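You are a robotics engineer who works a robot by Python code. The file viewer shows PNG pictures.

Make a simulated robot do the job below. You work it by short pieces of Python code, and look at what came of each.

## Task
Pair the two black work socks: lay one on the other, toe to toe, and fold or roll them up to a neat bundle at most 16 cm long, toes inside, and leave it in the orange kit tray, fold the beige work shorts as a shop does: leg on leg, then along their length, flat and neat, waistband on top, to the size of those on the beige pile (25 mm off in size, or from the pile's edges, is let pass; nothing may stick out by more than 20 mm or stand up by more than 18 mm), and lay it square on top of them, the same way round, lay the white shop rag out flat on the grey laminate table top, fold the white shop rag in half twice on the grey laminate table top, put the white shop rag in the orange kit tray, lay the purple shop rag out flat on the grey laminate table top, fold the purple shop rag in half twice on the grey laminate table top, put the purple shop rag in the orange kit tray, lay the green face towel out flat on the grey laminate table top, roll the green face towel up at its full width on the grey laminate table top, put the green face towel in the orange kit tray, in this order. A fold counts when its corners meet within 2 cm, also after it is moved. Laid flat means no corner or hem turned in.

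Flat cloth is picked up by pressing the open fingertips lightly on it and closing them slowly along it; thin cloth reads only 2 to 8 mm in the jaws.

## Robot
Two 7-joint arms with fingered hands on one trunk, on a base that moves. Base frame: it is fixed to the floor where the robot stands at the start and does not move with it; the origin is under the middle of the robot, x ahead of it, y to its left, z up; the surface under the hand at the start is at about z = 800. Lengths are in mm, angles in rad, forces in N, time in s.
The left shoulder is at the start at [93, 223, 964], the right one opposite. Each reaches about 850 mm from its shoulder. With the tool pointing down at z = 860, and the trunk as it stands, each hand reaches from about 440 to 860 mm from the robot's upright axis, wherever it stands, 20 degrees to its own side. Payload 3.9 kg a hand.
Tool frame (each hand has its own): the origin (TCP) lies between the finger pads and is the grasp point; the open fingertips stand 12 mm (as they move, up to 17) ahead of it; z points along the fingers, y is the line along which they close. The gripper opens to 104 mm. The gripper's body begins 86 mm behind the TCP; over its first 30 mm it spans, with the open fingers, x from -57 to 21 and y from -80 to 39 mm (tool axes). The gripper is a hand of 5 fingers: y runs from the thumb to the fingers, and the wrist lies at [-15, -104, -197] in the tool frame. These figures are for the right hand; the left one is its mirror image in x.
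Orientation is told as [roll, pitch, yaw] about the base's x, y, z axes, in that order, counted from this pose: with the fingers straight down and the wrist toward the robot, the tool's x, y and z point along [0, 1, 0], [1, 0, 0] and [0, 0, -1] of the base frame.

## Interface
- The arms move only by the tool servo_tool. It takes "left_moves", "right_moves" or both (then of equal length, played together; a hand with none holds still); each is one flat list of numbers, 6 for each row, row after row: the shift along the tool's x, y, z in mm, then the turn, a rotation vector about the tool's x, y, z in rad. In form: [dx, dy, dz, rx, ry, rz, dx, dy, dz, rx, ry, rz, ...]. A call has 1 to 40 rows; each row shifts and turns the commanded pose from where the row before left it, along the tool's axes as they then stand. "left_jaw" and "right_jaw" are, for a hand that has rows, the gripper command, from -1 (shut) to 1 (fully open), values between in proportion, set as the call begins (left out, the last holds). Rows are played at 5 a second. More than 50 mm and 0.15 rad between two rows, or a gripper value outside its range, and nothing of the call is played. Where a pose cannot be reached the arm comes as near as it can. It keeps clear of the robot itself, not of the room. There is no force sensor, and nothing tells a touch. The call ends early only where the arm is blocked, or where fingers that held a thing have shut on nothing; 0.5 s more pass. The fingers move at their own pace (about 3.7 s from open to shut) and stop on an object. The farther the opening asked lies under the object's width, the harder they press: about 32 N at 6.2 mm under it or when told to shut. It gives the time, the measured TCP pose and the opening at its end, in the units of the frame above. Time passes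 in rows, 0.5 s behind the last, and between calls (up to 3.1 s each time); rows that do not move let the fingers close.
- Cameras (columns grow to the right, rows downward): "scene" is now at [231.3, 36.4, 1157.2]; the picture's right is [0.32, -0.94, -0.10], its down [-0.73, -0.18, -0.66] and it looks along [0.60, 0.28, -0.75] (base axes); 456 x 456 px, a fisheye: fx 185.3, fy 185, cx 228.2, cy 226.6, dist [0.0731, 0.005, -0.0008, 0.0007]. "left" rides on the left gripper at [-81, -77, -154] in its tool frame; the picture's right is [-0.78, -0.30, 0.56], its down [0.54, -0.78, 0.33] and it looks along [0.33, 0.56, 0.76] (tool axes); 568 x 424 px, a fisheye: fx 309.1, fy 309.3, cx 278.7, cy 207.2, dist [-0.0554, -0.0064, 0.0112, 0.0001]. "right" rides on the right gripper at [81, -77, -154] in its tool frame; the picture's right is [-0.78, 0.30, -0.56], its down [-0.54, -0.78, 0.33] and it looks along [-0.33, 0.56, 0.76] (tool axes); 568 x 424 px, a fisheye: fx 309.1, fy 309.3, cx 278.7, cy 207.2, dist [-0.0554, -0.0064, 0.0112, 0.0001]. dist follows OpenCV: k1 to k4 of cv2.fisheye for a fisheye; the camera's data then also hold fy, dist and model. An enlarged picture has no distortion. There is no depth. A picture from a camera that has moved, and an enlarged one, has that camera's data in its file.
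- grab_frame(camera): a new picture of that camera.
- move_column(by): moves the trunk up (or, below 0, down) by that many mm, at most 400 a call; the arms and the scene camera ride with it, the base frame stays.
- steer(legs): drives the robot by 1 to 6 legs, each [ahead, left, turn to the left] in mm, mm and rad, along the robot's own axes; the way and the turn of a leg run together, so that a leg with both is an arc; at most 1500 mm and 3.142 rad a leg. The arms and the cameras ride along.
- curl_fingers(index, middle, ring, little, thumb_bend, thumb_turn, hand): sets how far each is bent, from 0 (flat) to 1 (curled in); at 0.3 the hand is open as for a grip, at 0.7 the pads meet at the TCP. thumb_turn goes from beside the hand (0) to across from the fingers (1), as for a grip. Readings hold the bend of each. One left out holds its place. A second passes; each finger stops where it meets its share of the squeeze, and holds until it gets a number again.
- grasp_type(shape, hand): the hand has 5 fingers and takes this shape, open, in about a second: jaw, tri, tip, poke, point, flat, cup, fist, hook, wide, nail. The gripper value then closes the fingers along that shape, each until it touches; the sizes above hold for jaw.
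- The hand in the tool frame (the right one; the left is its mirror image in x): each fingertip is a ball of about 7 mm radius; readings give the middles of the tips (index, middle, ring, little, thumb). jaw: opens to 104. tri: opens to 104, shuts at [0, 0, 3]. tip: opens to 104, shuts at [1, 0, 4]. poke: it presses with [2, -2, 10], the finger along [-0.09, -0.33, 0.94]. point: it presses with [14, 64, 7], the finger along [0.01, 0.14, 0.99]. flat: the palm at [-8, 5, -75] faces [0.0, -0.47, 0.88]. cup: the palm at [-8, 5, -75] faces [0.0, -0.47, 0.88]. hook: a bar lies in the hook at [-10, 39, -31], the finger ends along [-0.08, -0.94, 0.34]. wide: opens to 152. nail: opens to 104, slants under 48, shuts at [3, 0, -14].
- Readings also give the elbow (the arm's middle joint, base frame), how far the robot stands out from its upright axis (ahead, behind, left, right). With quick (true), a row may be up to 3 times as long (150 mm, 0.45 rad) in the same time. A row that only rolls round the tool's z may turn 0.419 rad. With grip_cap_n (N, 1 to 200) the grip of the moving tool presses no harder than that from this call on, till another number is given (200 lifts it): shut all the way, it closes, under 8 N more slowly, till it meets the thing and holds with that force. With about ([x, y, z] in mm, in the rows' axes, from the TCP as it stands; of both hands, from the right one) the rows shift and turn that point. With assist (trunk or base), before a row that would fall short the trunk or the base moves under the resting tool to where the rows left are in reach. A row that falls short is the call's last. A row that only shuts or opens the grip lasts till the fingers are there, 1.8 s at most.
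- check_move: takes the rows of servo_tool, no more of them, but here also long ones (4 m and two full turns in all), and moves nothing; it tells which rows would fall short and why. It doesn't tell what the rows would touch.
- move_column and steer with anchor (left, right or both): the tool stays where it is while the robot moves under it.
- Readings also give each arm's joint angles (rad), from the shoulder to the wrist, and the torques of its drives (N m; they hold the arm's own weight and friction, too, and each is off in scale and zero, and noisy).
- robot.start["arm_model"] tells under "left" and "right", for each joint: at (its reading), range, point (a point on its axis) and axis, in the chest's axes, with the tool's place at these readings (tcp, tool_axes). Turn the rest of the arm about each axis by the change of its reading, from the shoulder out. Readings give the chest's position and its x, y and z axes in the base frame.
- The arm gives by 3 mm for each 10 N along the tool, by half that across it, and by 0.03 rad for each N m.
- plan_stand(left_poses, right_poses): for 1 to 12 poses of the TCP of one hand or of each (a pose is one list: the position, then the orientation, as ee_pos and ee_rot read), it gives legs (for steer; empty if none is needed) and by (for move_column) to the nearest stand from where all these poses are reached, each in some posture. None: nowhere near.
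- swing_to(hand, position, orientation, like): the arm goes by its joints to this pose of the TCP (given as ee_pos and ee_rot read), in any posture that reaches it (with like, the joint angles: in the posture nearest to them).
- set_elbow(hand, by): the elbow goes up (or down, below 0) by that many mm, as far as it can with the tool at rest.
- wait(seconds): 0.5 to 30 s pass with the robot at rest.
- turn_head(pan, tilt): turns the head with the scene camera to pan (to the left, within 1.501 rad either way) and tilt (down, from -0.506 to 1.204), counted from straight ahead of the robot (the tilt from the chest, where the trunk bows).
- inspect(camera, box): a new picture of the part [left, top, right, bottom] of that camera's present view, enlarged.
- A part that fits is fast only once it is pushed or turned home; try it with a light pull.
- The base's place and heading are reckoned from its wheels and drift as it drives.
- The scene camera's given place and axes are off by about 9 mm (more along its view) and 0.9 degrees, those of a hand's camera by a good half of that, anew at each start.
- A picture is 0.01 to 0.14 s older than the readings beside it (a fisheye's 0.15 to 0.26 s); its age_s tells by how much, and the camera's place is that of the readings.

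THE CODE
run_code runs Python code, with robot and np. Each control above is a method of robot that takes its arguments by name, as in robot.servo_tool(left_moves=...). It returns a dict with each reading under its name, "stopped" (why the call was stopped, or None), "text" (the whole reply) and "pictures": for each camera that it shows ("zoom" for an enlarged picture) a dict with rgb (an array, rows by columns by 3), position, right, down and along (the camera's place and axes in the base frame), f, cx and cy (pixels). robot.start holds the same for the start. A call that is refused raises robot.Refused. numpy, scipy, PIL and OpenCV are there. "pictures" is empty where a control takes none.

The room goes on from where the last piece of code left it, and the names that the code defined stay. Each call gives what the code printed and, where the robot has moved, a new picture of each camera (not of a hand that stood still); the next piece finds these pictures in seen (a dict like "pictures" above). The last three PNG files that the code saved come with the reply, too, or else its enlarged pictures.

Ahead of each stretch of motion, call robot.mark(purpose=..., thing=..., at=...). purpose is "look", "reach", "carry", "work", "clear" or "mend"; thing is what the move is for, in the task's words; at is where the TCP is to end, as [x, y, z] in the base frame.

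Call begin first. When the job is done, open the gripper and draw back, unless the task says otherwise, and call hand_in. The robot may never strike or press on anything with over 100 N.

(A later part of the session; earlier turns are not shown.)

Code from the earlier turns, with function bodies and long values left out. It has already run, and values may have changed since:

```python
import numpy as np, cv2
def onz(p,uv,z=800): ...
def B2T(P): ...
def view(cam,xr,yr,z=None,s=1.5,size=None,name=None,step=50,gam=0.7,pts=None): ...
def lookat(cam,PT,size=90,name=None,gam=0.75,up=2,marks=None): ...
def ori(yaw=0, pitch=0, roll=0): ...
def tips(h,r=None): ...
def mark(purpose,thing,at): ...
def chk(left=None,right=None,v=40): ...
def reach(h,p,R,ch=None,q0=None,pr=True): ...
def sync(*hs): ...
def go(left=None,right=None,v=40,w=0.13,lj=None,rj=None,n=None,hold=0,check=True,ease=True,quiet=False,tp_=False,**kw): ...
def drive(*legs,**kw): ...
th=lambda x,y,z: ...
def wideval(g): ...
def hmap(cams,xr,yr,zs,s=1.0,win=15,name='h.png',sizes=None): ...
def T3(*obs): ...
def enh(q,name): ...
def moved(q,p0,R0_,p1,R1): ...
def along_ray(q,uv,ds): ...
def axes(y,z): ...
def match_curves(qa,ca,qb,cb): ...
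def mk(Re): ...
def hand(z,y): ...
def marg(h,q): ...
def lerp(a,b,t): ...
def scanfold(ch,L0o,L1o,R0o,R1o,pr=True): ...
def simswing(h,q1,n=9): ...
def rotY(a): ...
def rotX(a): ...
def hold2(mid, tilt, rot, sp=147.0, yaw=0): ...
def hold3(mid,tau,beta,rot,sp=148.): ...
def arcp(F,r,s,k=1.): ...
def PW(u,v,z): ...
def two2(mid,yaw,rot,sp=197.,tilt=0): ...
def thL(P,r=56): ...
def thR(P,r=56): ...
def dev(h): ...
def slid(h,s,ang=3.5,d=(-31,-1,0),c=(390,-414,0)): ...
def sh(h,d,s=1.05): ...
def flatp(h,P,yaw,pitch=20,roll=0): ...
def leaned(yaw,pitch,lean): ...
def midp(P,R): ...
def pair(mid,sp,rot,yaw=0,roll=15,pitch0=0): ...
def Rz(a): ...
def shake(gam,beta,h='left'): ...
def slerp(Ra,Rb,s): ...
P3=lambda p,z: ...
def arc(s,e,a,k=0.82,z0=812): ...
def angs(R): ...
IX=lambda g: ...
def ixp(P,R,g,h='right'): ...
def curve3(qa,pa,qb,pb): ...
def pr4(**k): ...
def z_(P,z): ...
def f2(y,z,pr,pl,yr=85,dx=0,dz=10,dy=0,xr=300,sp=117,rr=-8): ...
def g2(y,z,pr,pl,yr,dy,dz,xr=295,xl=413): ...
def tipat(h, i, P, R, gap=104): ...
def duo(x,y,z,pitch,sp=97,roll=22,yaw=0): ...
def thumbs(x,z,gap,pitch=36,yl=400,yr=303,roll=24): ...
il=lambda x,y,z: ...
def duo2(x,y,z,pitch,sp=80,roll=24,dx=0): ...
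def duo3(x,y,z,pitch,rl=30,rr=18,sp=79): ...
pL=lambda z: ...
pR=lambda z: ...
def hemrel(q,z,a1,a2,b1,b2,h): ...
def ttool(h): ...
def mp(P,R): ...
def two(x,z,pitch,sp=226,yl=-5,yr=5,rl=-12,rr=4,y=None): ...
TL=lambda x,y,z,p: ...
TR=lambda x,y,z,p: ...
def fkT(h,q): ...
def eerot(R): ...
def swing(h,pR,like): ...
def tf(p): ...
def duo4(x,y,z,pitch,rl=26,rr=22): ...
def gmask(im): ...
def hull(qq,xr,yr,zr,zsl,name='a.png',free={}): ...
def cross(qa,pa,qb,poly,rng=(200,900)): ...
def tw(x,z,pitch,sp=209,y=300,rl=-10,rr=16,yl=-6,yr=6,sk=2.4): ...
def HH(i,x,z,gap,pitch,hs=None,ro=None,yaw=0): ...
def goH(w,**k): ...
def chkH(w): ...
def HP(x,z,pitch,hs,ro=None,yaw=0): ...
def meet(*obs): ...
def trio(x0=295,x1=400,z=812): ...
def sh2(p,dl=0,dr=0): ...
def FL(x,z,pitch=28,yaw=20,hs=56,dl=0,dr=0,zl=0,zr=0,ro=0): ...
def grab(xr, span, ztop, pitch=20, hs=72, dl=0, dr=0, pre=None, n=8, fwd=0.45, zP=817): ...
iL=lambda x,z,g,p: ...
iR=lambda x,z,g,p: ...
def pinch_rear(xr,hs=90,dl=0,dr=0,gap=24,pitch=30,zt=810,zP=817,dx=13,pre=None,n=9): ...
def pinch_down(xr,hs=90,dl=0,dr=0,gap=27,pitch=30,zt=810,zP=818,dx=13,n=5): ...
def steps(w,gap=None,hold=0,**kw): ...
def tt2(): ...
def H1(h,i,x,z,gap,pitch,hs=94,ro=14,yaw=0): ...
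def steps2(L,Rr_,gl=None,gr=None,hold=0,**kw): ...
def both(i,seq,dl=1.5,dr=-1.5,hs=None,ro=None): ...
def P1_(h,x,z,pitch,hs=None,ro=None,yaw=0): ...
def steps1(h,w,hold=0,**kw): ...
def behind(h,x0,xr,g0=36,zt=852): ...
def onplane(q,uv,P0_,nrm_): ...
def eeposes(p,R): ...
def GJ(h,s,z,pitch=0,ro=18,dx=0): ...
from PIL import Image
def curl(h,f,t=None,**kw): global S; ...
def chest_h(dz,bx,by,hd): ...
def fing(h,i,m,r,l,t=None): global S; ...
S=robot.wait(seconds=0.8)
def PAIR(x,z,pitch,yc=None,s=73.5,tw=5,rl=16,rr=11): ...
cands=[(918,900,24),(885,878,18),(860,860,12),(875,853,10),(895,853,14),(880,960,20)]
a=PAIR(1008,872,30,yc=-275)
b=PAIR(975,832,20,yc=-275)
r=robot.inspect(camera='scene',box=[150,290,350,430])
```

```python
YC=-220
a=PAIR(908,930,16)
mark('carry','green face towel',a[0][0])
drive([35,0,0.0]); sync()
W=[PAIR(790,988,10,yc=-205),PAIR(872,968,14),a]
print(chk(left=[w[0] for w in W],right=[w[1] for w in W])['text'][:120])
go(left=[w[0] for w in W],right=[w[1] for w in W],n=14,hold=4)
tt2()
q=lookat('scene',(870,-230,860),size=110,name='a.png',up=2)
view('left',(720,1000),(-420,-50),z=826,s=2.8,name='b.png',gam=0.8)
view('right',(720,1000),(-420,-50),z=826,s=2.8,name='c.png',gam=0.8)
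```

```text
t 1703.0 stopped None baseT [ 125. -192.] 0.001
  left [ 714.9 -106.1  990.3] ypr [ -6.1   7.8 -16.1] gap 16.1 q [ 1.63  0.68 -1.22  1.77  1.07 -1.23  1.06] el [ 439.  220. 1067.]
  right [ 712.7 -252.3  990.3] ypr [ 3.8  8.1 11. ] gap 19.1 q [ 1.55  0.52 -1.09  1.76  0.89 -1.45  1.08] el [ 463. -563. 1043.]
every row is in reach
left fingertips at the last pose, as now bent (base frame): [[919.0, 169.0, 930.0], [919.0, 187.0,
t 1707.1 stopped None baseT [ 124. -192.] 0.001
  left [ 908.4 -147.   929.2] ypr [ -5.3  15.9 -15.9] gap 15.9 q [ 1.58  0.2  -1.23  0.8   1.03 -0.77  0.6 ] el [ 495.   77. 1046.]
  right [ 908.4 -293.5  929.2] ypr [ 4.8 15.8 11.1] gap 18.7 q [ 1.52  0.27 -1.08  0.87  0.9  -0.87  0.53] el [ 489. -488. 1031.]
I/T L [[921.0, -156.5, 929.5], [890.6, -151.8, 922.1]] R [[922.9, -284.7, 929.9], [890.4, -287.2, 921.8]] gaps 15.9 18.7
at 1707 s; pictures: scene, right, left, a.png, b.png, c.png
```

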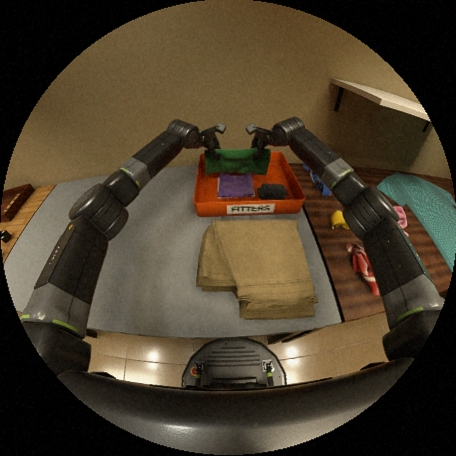

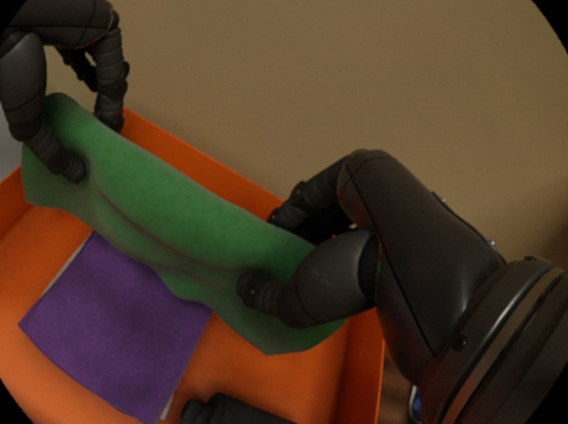

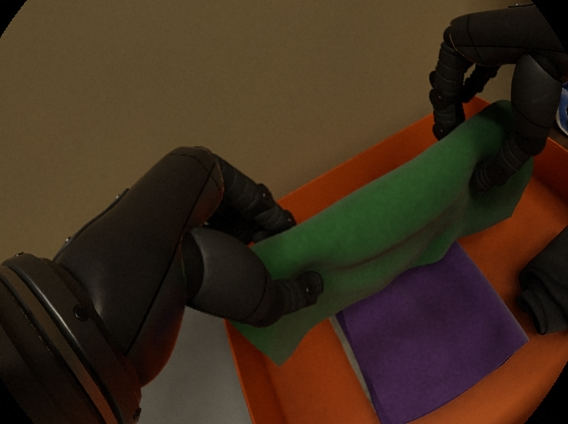

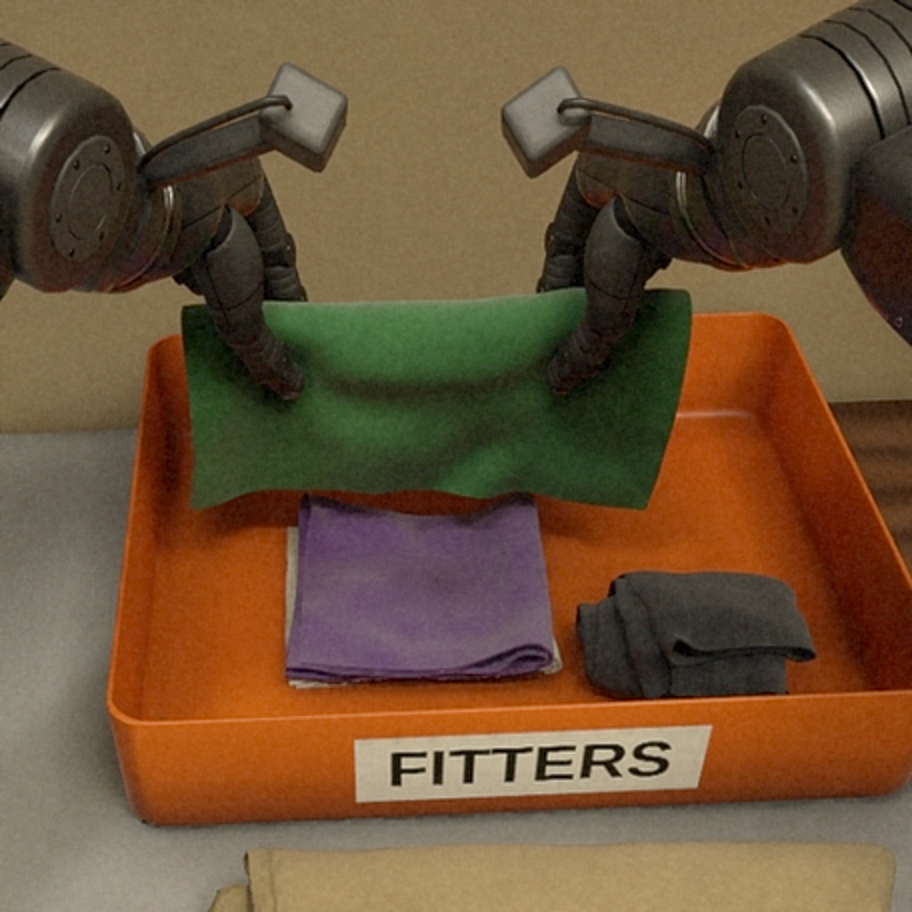

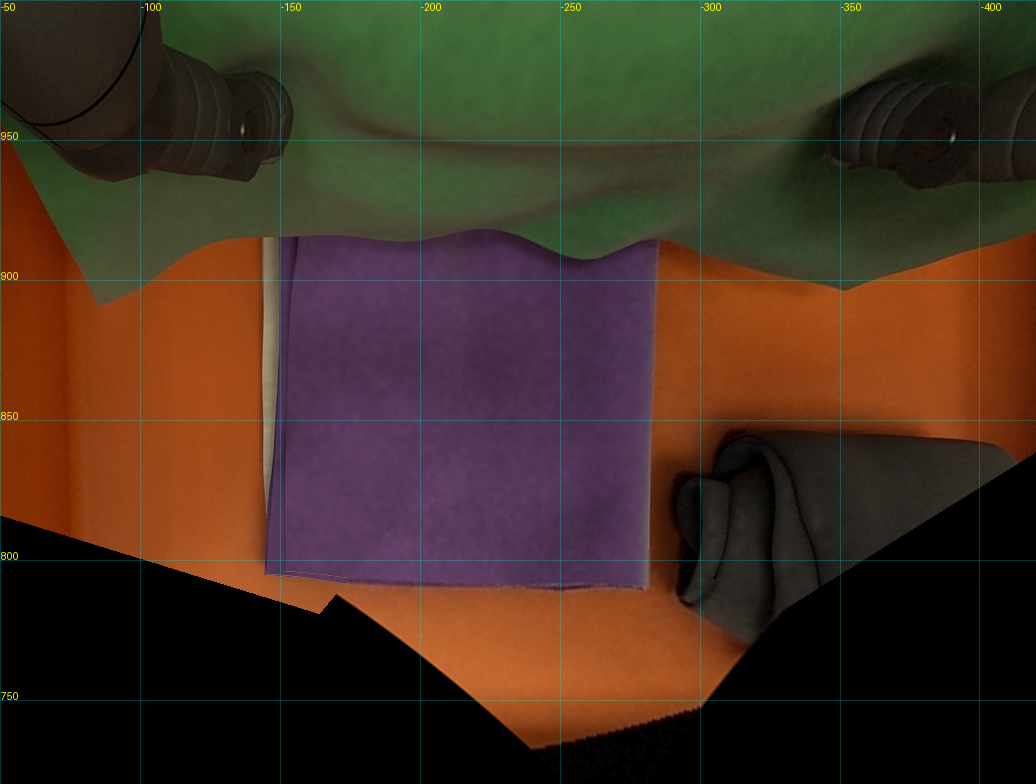

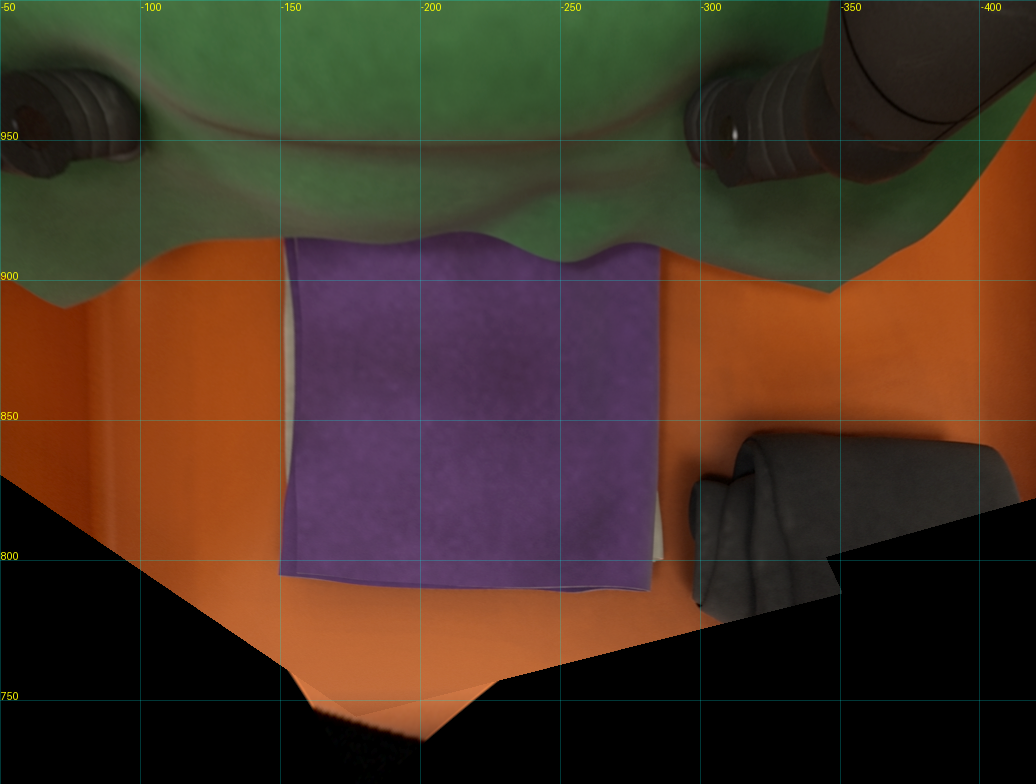

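```python
W=[PAIR(924,908,19),PAIR(924,893,19),PAIR(912,885,17),PAIR(896,877,14)]
print(chk(left=[w[0] for w in W],right=[w[1] for w in W])['text'][:60])
mark('carry','green face towel',PAIR(868,848,8)[0][0])
go(left=[w[0] for w in W],right=[w[1] for w in W],n=12,hold=2)
tt2()
def three(z=820):
    lookat('scene',(870,-225,840),size=80,name='a.png',up=2)
    view('left',(760,1000),(-400,-60),z=z,s=3,name='b.png',gam=0.8)
    view('right',(760,1000),(-400,-60),z=z,s=3,name='c.png',gam=0.8)
three(815)
```

```text
every row is in reach
left fingertips at the last pose, as n
t 1710.1 stopped None baseT [ 124. -192.] 0.001
  left [ 896.2 -146.9  876.1] ypr [ -4.9  13.9 -16. ] gap 15.9 q [ 1.5   0.23 -1.27  0.85  0.99 -0.73  0.67] el [ 491.   85. 1022.]
  right [ 896.4 -293.6  876. ] ypr [ 4.9 13.9 10.9] gap 18.4 q [ 1.43  0.29 -1.08  0.92  0.85 -0.84  0.56] el [ 482. -492. 1003.]
I/T L [[908.9, -156.3, 876.0], [878.2, -151.8, 869.6]] R [[912.2, -285.3, 876.9], [878.2, -287.4, 869.2]] gaps 15.9 18.4
at 1710 s; pictures: scene, right, left, a.png, b.png, c.png
```

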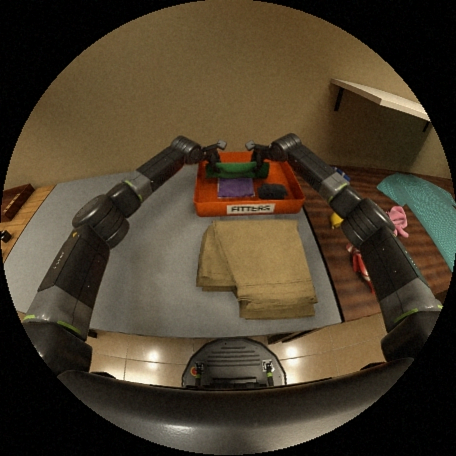

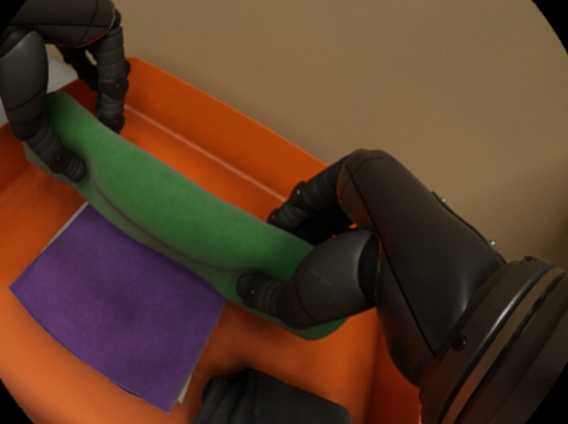

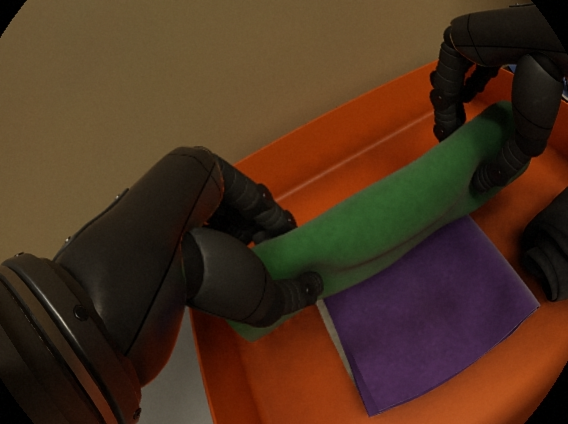

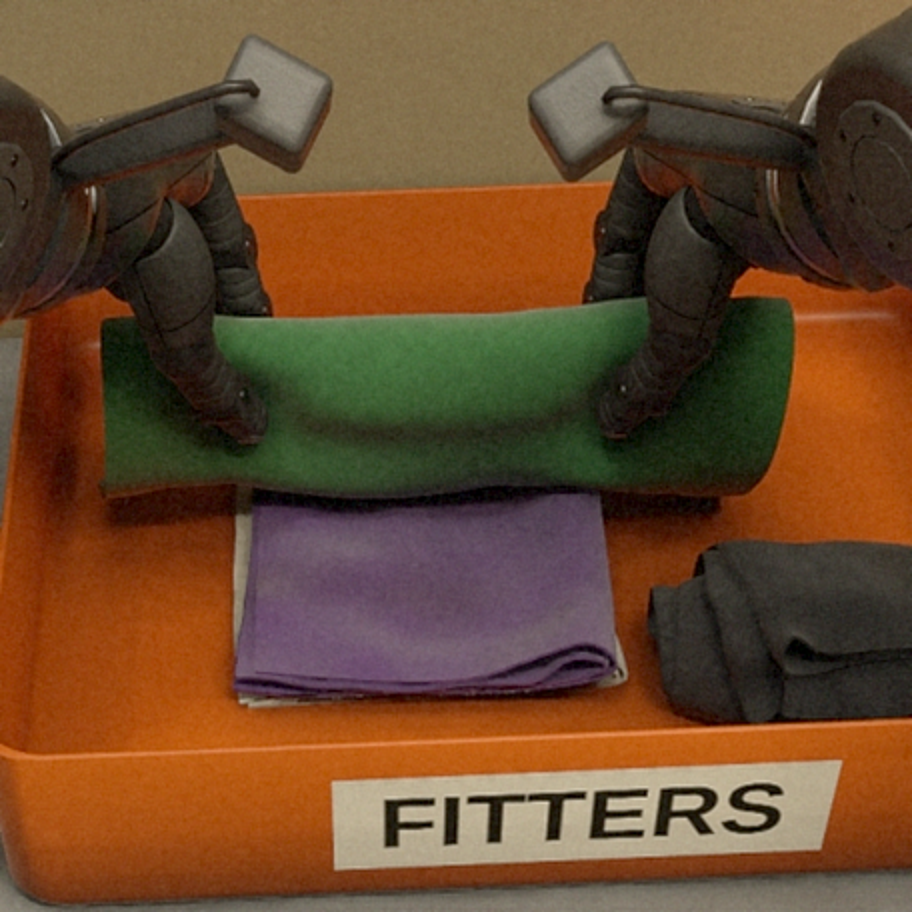

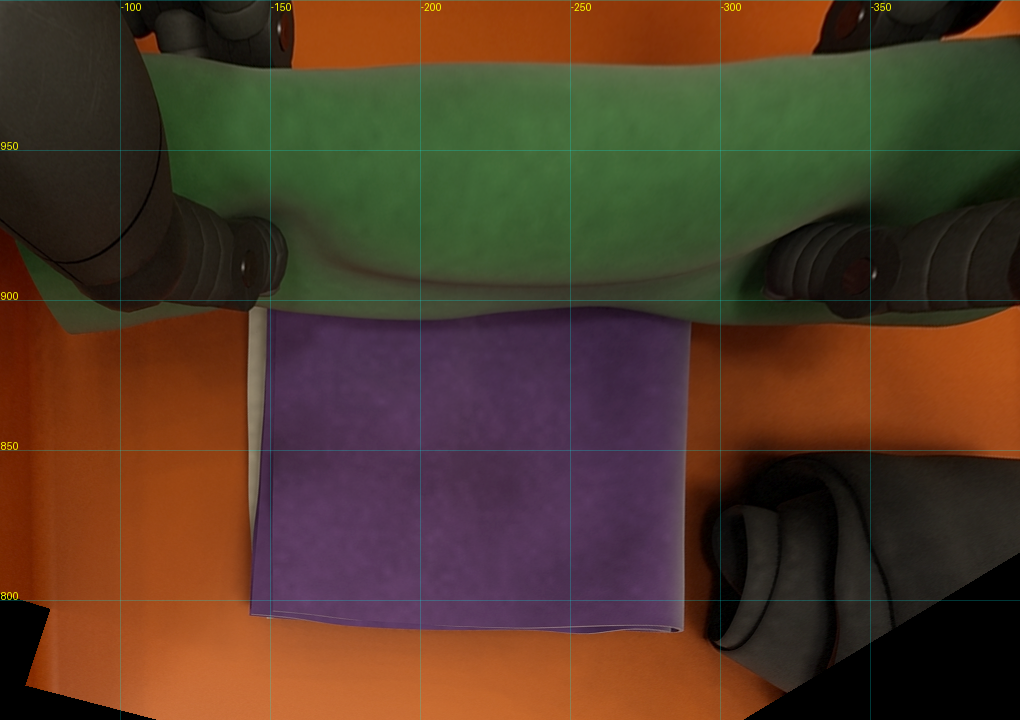

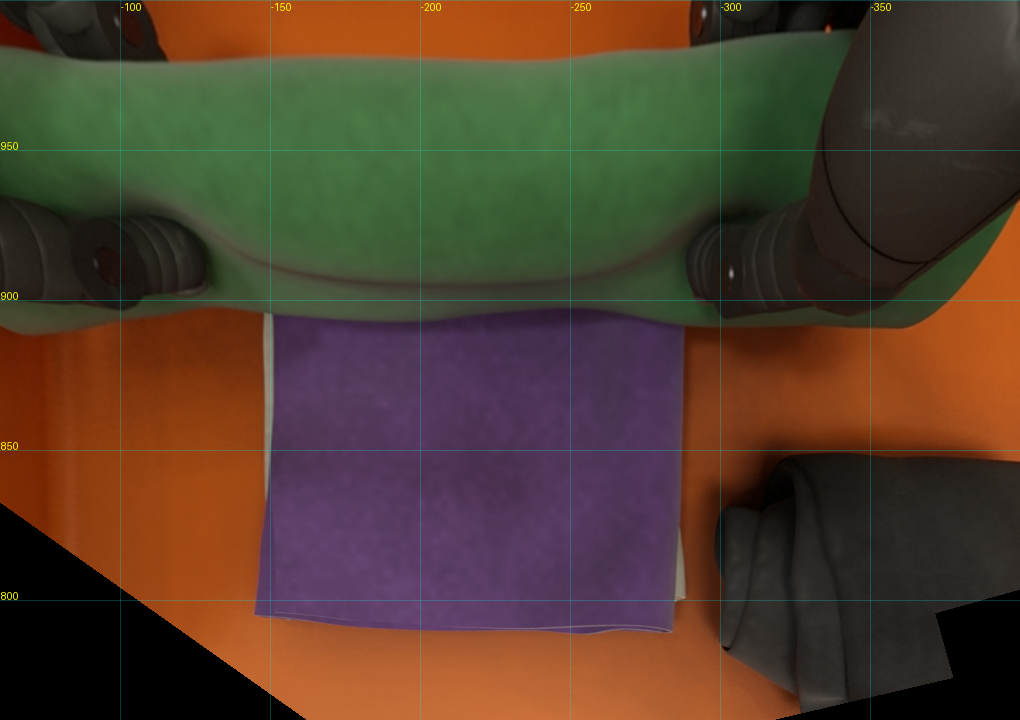

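```python
W=[PAIR(880,868,11),PAIR(869,857,8),PAIR(867,847,5)]
print(chk(left=[w[0] for w in W],right=[w[1] for w in W])['text'][:60])
go(left=[w[0] for w in W],right=[w[1] for w in W],n=9,hold=2)
tt2(); print(np.round(tips('left'),0)); print(np.round(tips('right'),0))
three(825)
```

```text
every row is in reach
left fingertips at the last pose, as n
t 1713.1 stopped None baseT [ 124. -192.] 0.001
  left [ 867.2 -146.8  846.5] ypr [ -4.9   5.  -16. ] gap 15.7 q [ 1.48  0.23 -1.26  0.87  1.06 -0.86  0.66] el [ 489.   87. 1015.]
  right [ 867.7 -293.3  847.1] ypr [ 4.8  4.8 11.1] gap 18.1 q [ 1.43  0.3  -1.11  0.92  0.94 -0.97  0.56] el [ 482. -495. 1001.]
I/T L [[878.6, -156.1, 844.0], [848.7, -151.9, 843.1]] R [[880.9, -285.6, 845.4], [848.6, -287.1, 843.2]] gaps 15.7 18.1
[[ 879. -156.  844.]
 [ 887. -138.  841.]
 [ 905. -124.  842.]
 [ 913. -105.  851.]
 [ 849. -152.  843.]]
[[ 881. -286.  845.]
 [ 890. -302.  843.]
 [ 904. -317.  845.]
 [ 912. -334.  854.]
 [ 849. -287.  843.]]
at 1713 s; pictures: scene, right, left, a.png, b.png, c.png
```

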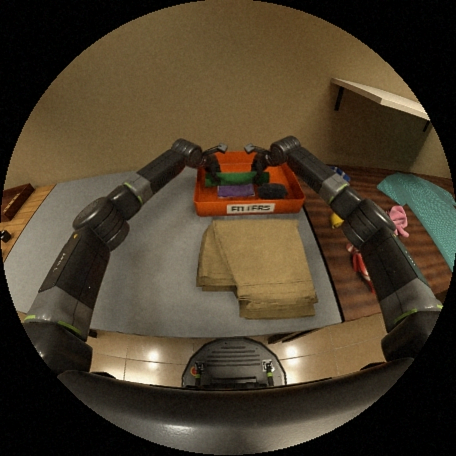

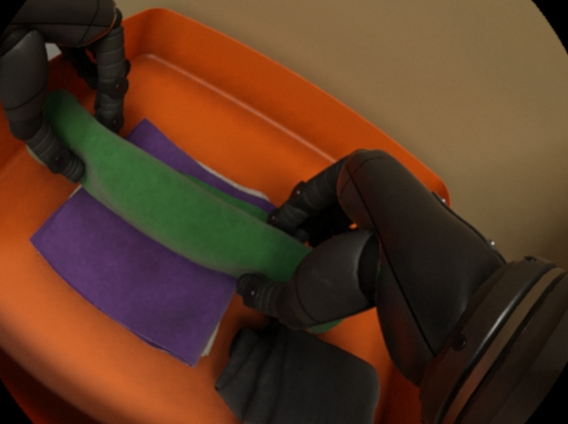

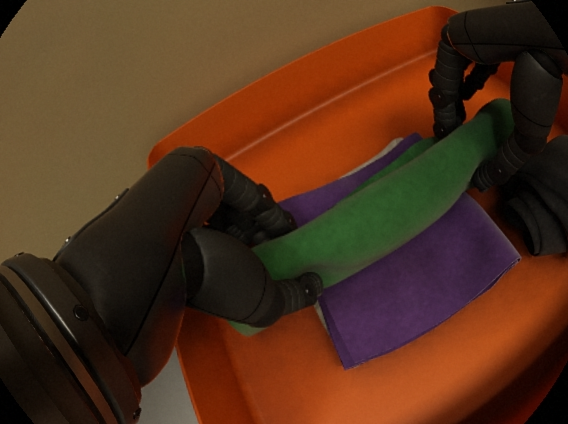

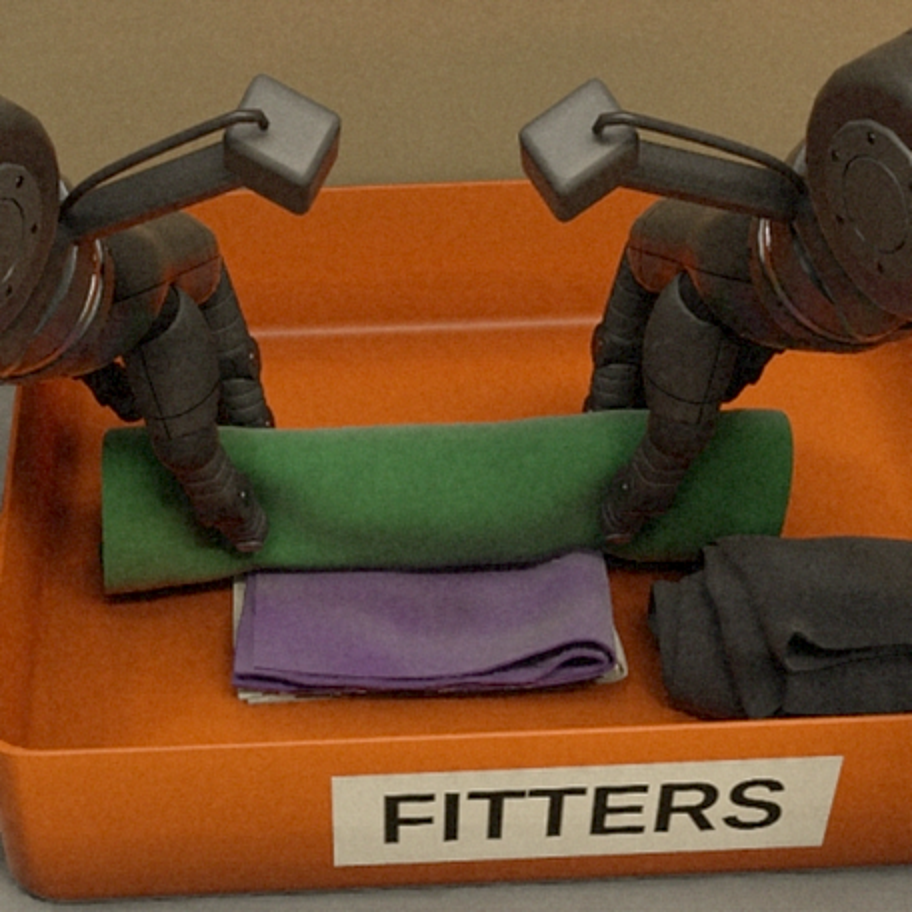

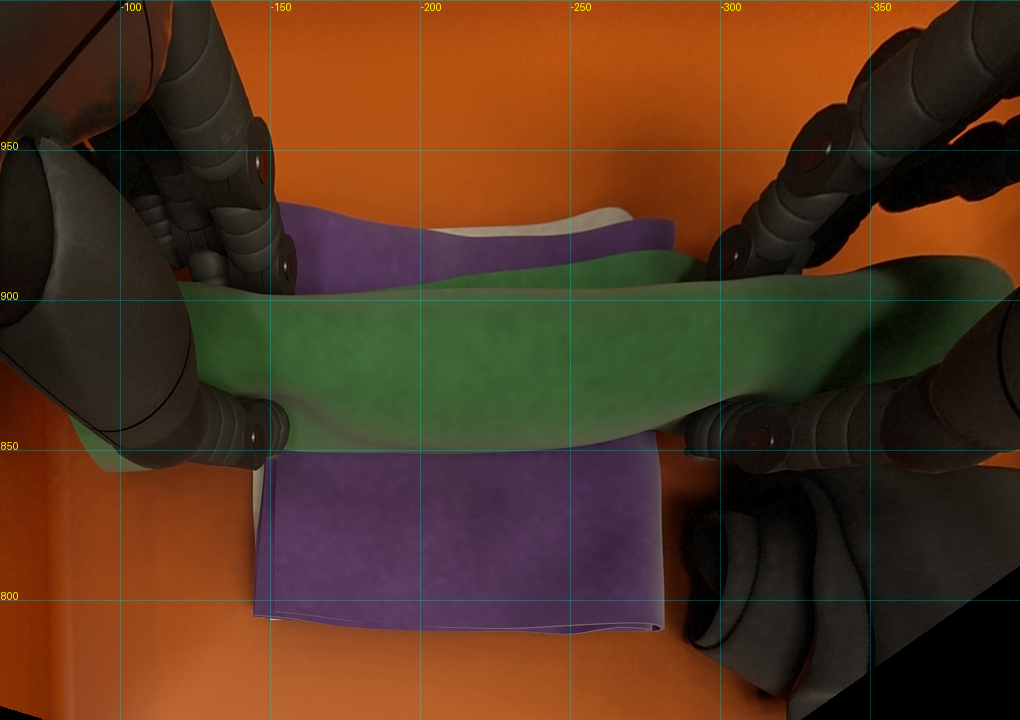

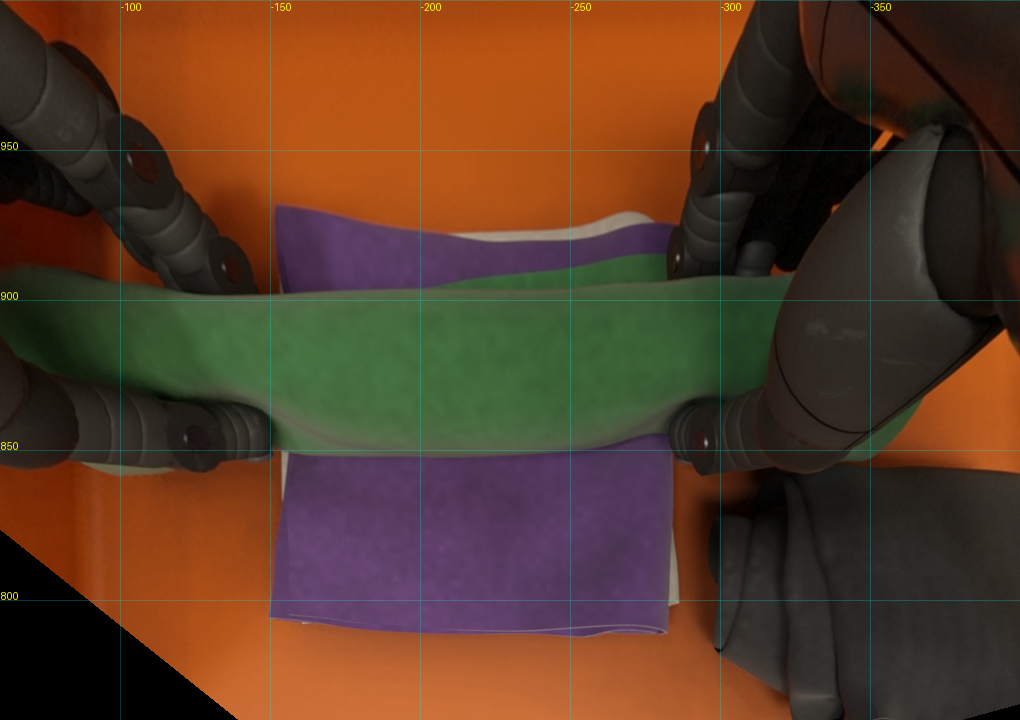

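```python
mark('carry','green face towel',PAIR(885,846,5)[0][0])
fing('right',0.30,0.30,0.30,0.30); fing('left',0.30,0.30,0.30,0.30)
tt2(); print(S['left_bend'],S['right_bend'])
three(828)
```

```text
I/T L [[923.7, -158.4, 850.7], [851.0, -151.0, 844.0]] R [[924.5, -282.5, 850.5], [851.3, -288.4, 843.5]] gaps 56.2 59.7
[0.32, 0.3, 0.3, 0.3, 0.47, 0.98] [0.3, 0.3, 0.3, 0.3, 0.47, 0.98]
at 1716 s; pictures: scene, right, left, a.png, b.png, c.png
```

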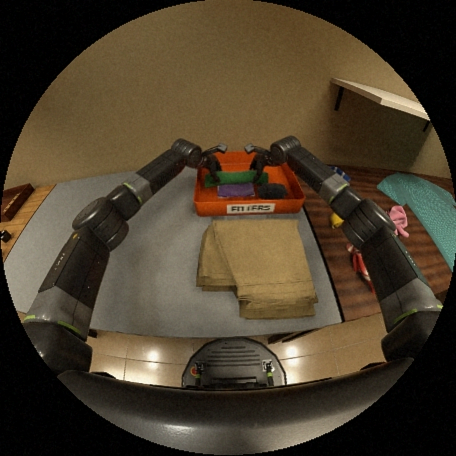

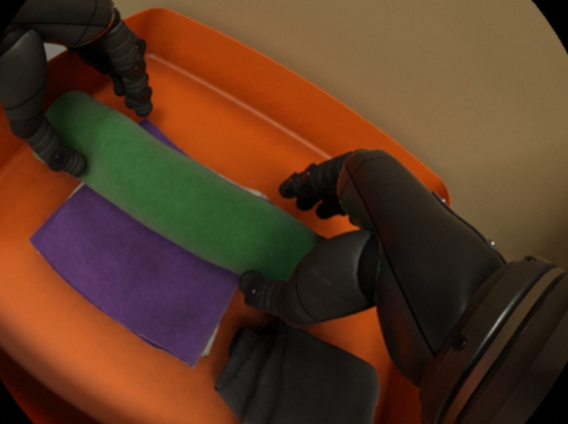

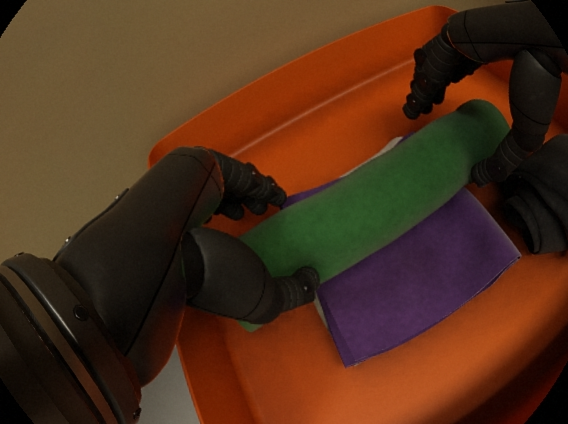

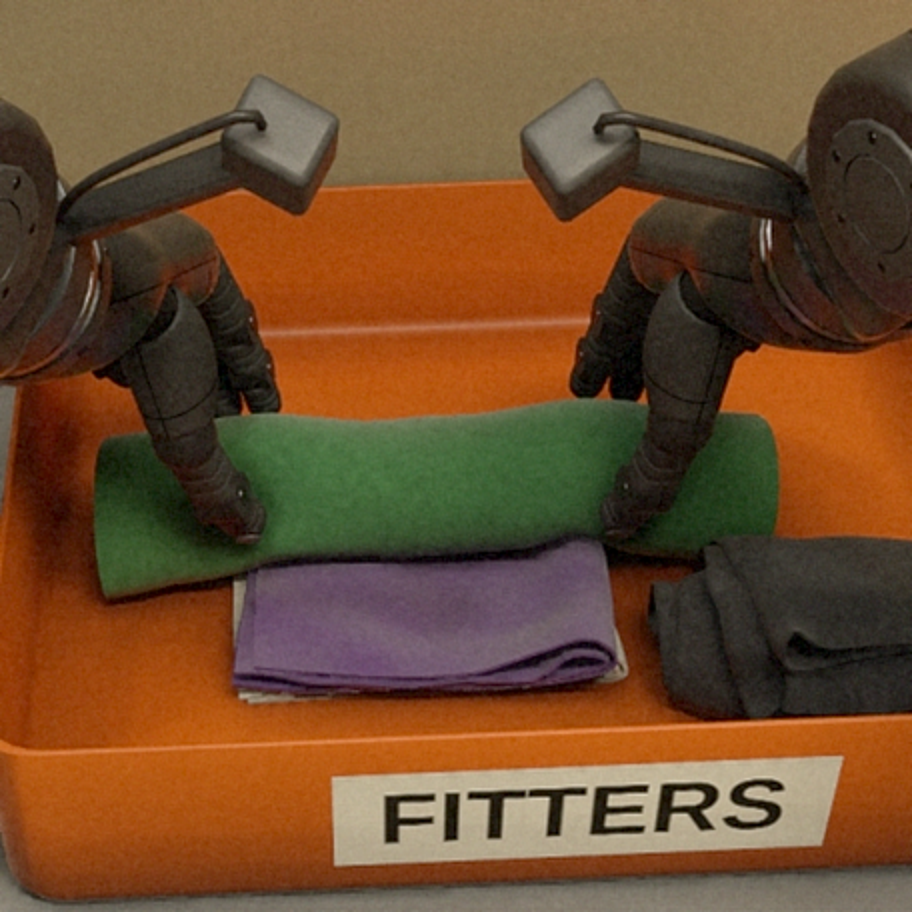

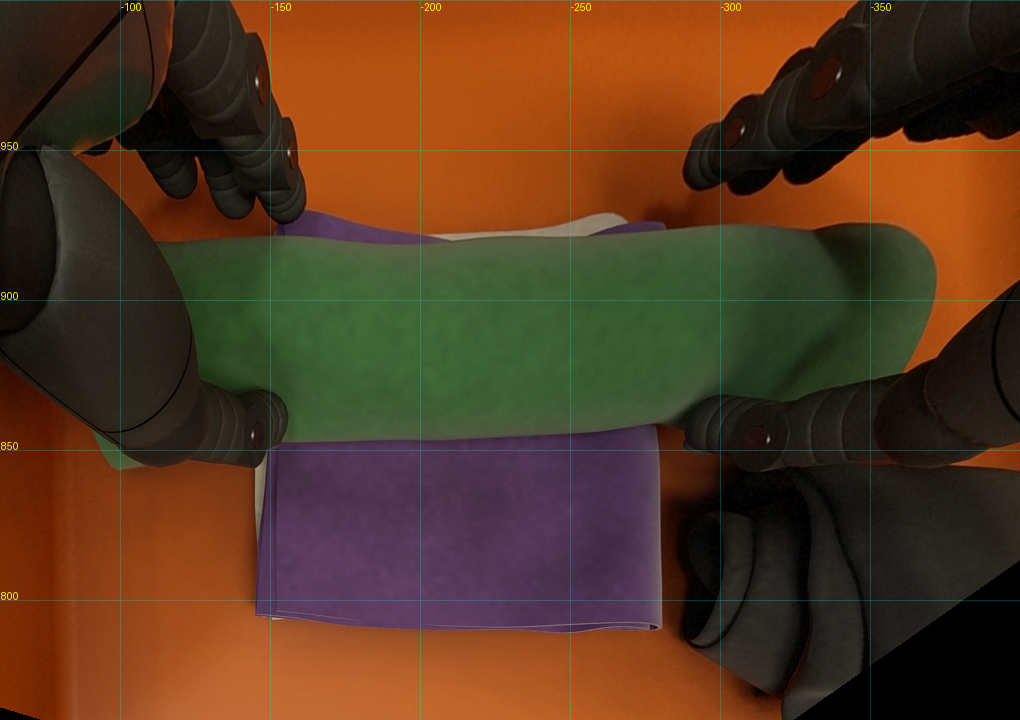

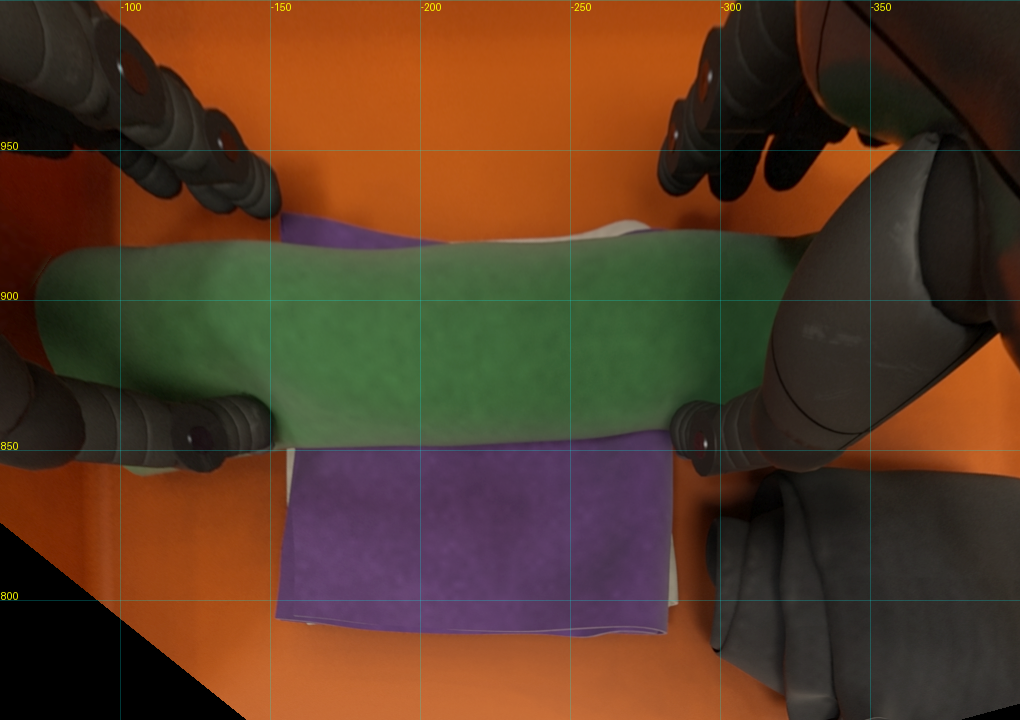

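```python
W=[PAIR(865,862,5),PAIR(862,925,8)]
mark('clear','green face towel',W[-1][0][0])
go(left=[w[0] for w in W],right=[w[1] for w in W],n=9,hold=4)
tt2()
three(835)
```

```text
t 1718.5 stopped None baseT [ 124. -192.] 0.001
  left [ 861.8 -146.1  925.4] ypr [ -4.8   8.1 -15.9] gap 58.1 q [ 1.58  0.29 -1.25  1.01  1.05 -0.96  0.73] el [ 489.  105. 1048.]
  right [ 862.7 -293.4  925.2] ypr [ 5.   7.7 10.9] gap 59.7 q [ 1.51  0.34 -1.07  1.04  0.93 -1.08  0.6 ] el [ 483. -508. 1029.]
I/T L [[919.5, -157.2, 931.9], [847.8, -149.9, 922.5]] R [[919.2, -282.1, 931.6], [846.4, -288.2, 920.8]] gaps 58.1 59.7
at 1719 s; pictures: scene, right, left, a.png, b.png, c.png
```

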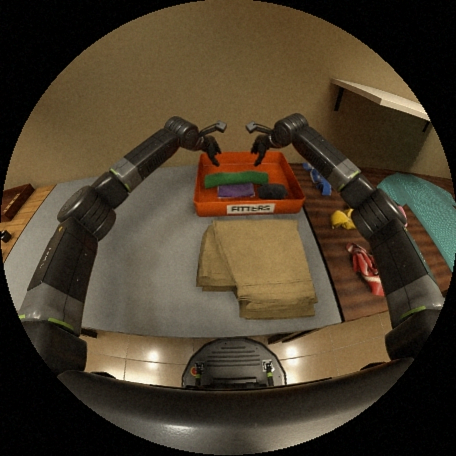

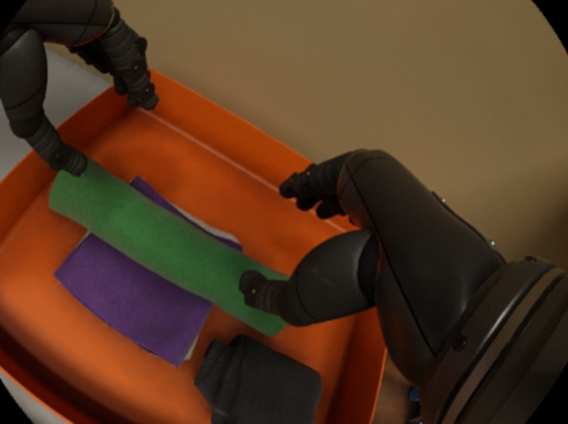

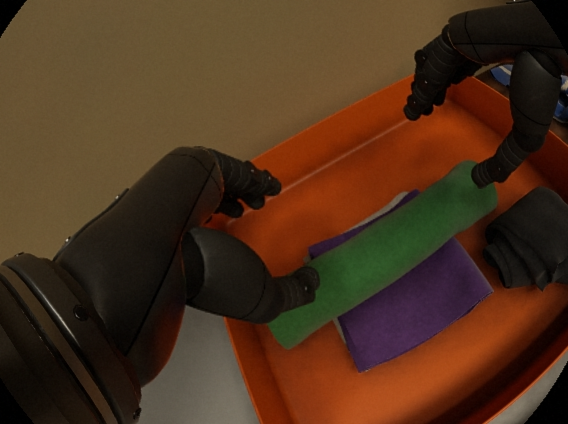

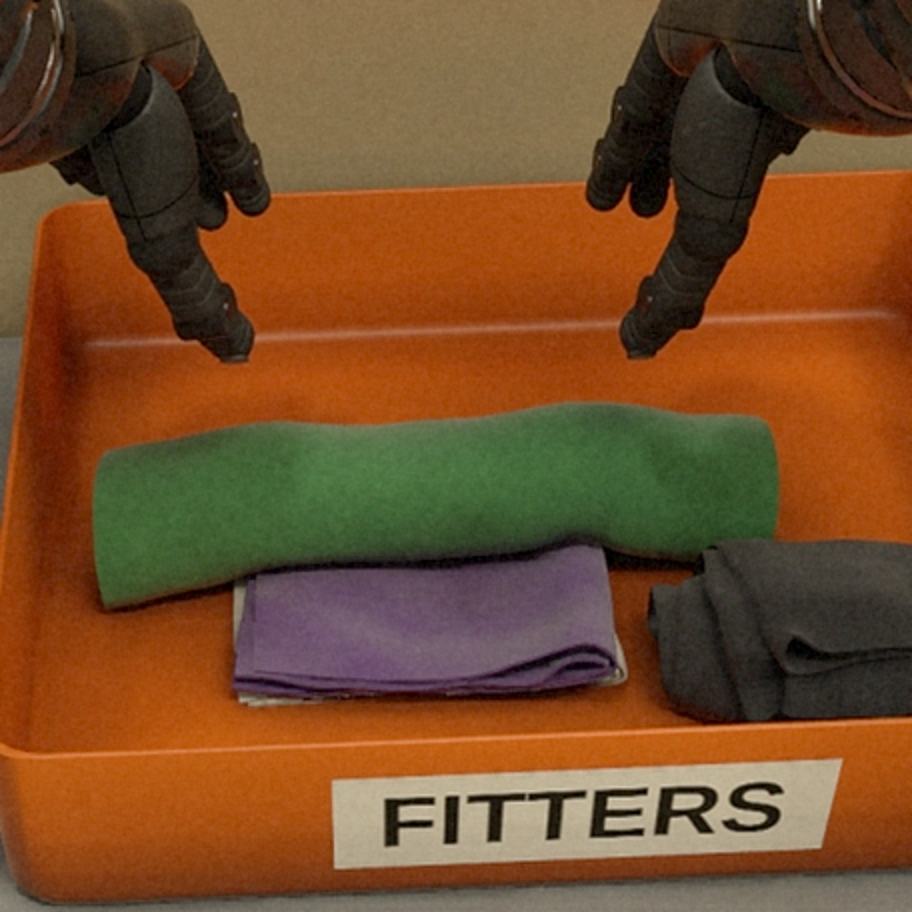

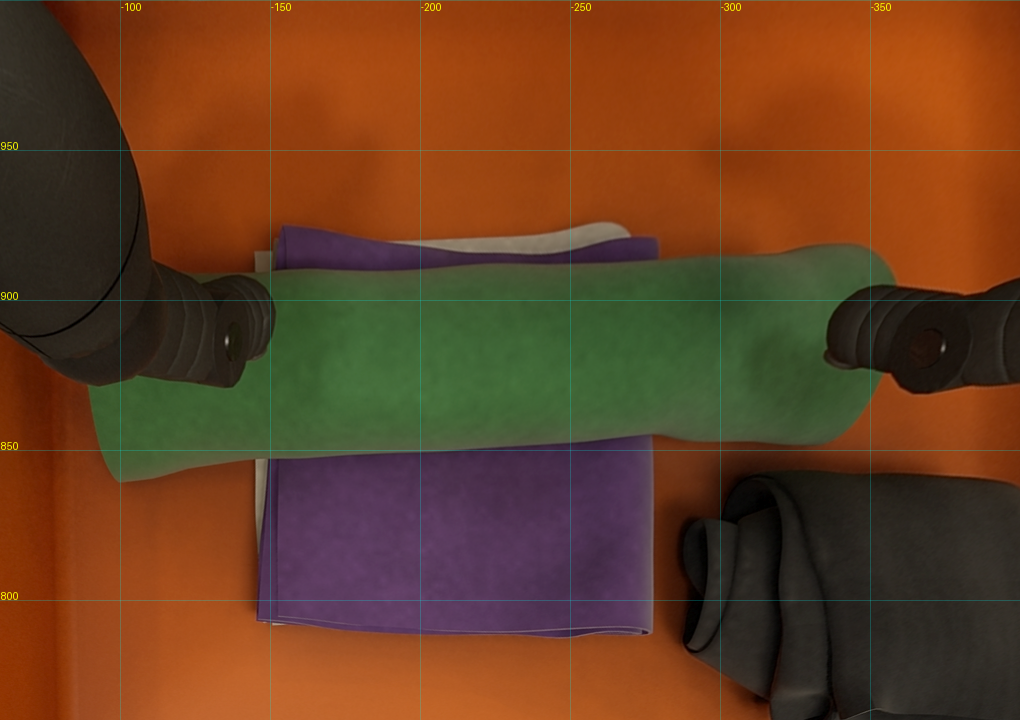

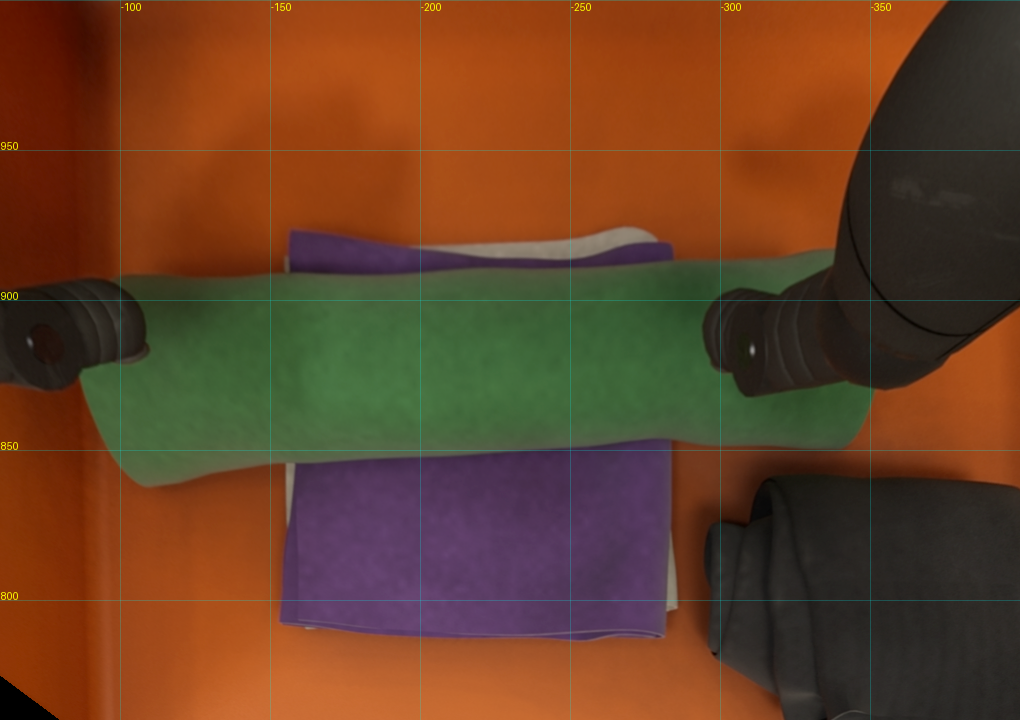

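```python
wl=[(np.array([830,-115,975.]),ori(-4,8,-18)),(np.array([730,10,1005.]),ori(0,10,-22))]
wr=[(np.array([845,-345,970.]),ori(6,7,20)),(np.array([780,-500,990.]),ori(10,5,40))]
print(chk(left=wl,right=wr)['text'][:60])
for p,R in wr: reach('right',p,R)
for p,R in wl: reach('left',p,R)
q=robot.grab_frame(camera='scene')['pictures']['scene']
print([np.round(onz(q,uv,z),0) for uv,z in (((332,80),1300),((340,92),1300))])
```

```text
every row is in reach
left fingertips at the last pose, as n
right [ 845. -345.  970.] [ 6.  7. 20.] q [ 1.57  0.52 -1.1   1.11  1.25 -1.05  0.51] err 0.0 0.0 el [ 467. -565. 1049.]
right [ 780. -500.  990.] [10.  5. 40.] q [ 1.38  0.8  -0.7   1.03  1.71 -1.26  0.08] err 0.0 0.0 el [ 405. -644. 1017.]
left [ 830. -115.  975.] [ -4.   8. -18.] q [ 1.62  0.44 -1.2   1.22  1.1  -1.06  0.79] err 0.0 0.0 el [ 478.  151. 1061.]
left [ 730.   10. 1005.] [  0.  10. -22.] q [ 1.58  0.95 -1.15  1.75  1.22 -1.07  0.91] err 0.0 0.0 el [ 378.  284. 1064.]
[array([ -52.,  -40., 1300.]), array([ 100.,  -48., 1300.])]
at 1719 s; pictures: scene
```

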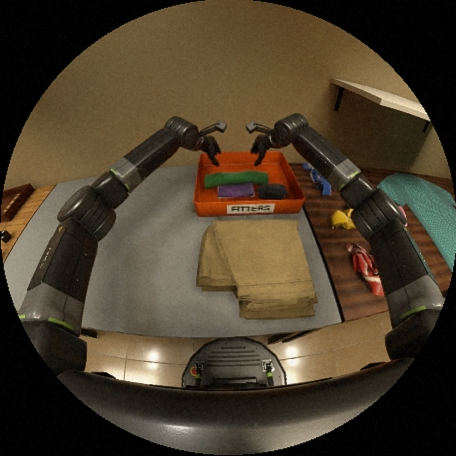

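```python
a_=onz(q,(332,80),1300); c_=B2T(np.array(q['position'])) if 'B2T' in globals() else None
d=(c_-a_); t=(1070-c_[0])/d[0]; print(c_, c_+t*d)
for uv in ((334,106),(385,107),(427,113)):
    p=onz(q,uv,0); d=p-c_; print(uv,[np.round(c_+d*(x-c_[0])/d[0]) for x in (800,1070)])
```

```text
[ 275.22 -193.5  1275.3 ] [1070.   -566.16 1215.36]
(334, 106) [array([ 800., -272., 1181.]), array([1070., -312., 1132.])]
(385, 107) [array([ 800., -399., 1217.]), array([1070., -504., 1186.])]
(427, 113) [array([ 800., -513., 1244.]), array([1070., -677., 1228.])]
at 1719 s; pictures: none, as the robot has not moved
```

```python
wl=[(np.array([825,-125,975.]),ori(-4,8,-17)),(np.array([670,-10,1010.]),ori(0,10,-20))]
wr=[(np.array([825,-310,975.]),ori(5,8,13)),(np.array([670,-385,1010.]),ori(3,10,18))]
print(chk(left=wl,right=wr)['text'][:60])
mark('clear','green face towel',wl[-1][0])
go(left=wl,right=wr,lj=1,rj=1,n=14,hold=4,grip_cap_n=200)
tt2()
lookat('scene',(850,-255,830),size=100,name='a.png',up=2)
lookat('left',(850,-220,825),size=200,name='b.png',up=2)
lookat('right',(840,-280,825),size=200,name='c.png',up=2)
```

```text
every row is in reach
left fingertips at the last pose, as n
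t 1722.4 stopped None baseT [ 124. -192.] 0.001
  left [ 669.1   -9.3 1009.6] ypr [ -0.1   9.8 -19.8] gap 97.3 q [ 1.57  1.01 -1.11  2.    1.15 -1.2   1.08] el [ 361.  297. 1065.]
  right [ 670.  -384.8 1010.3] ypr [ 3.2  9.9 17.7] gap 102.7 q [ 1.41  0.96 -0.88  1.97  1.14 -1.3   0.94] el [ 368. -675. 1035.]
I/T L [[725.7, -16.5, 1019.4], [611.4, -9.9, 997.5]] R [[726.4, -375.2, 1019.6], [612.1, -387.8, 998.2]] gaps 97.3 102.7
at 1725 s; pictures: scene, right, left, a.png, b.png, c.png
```

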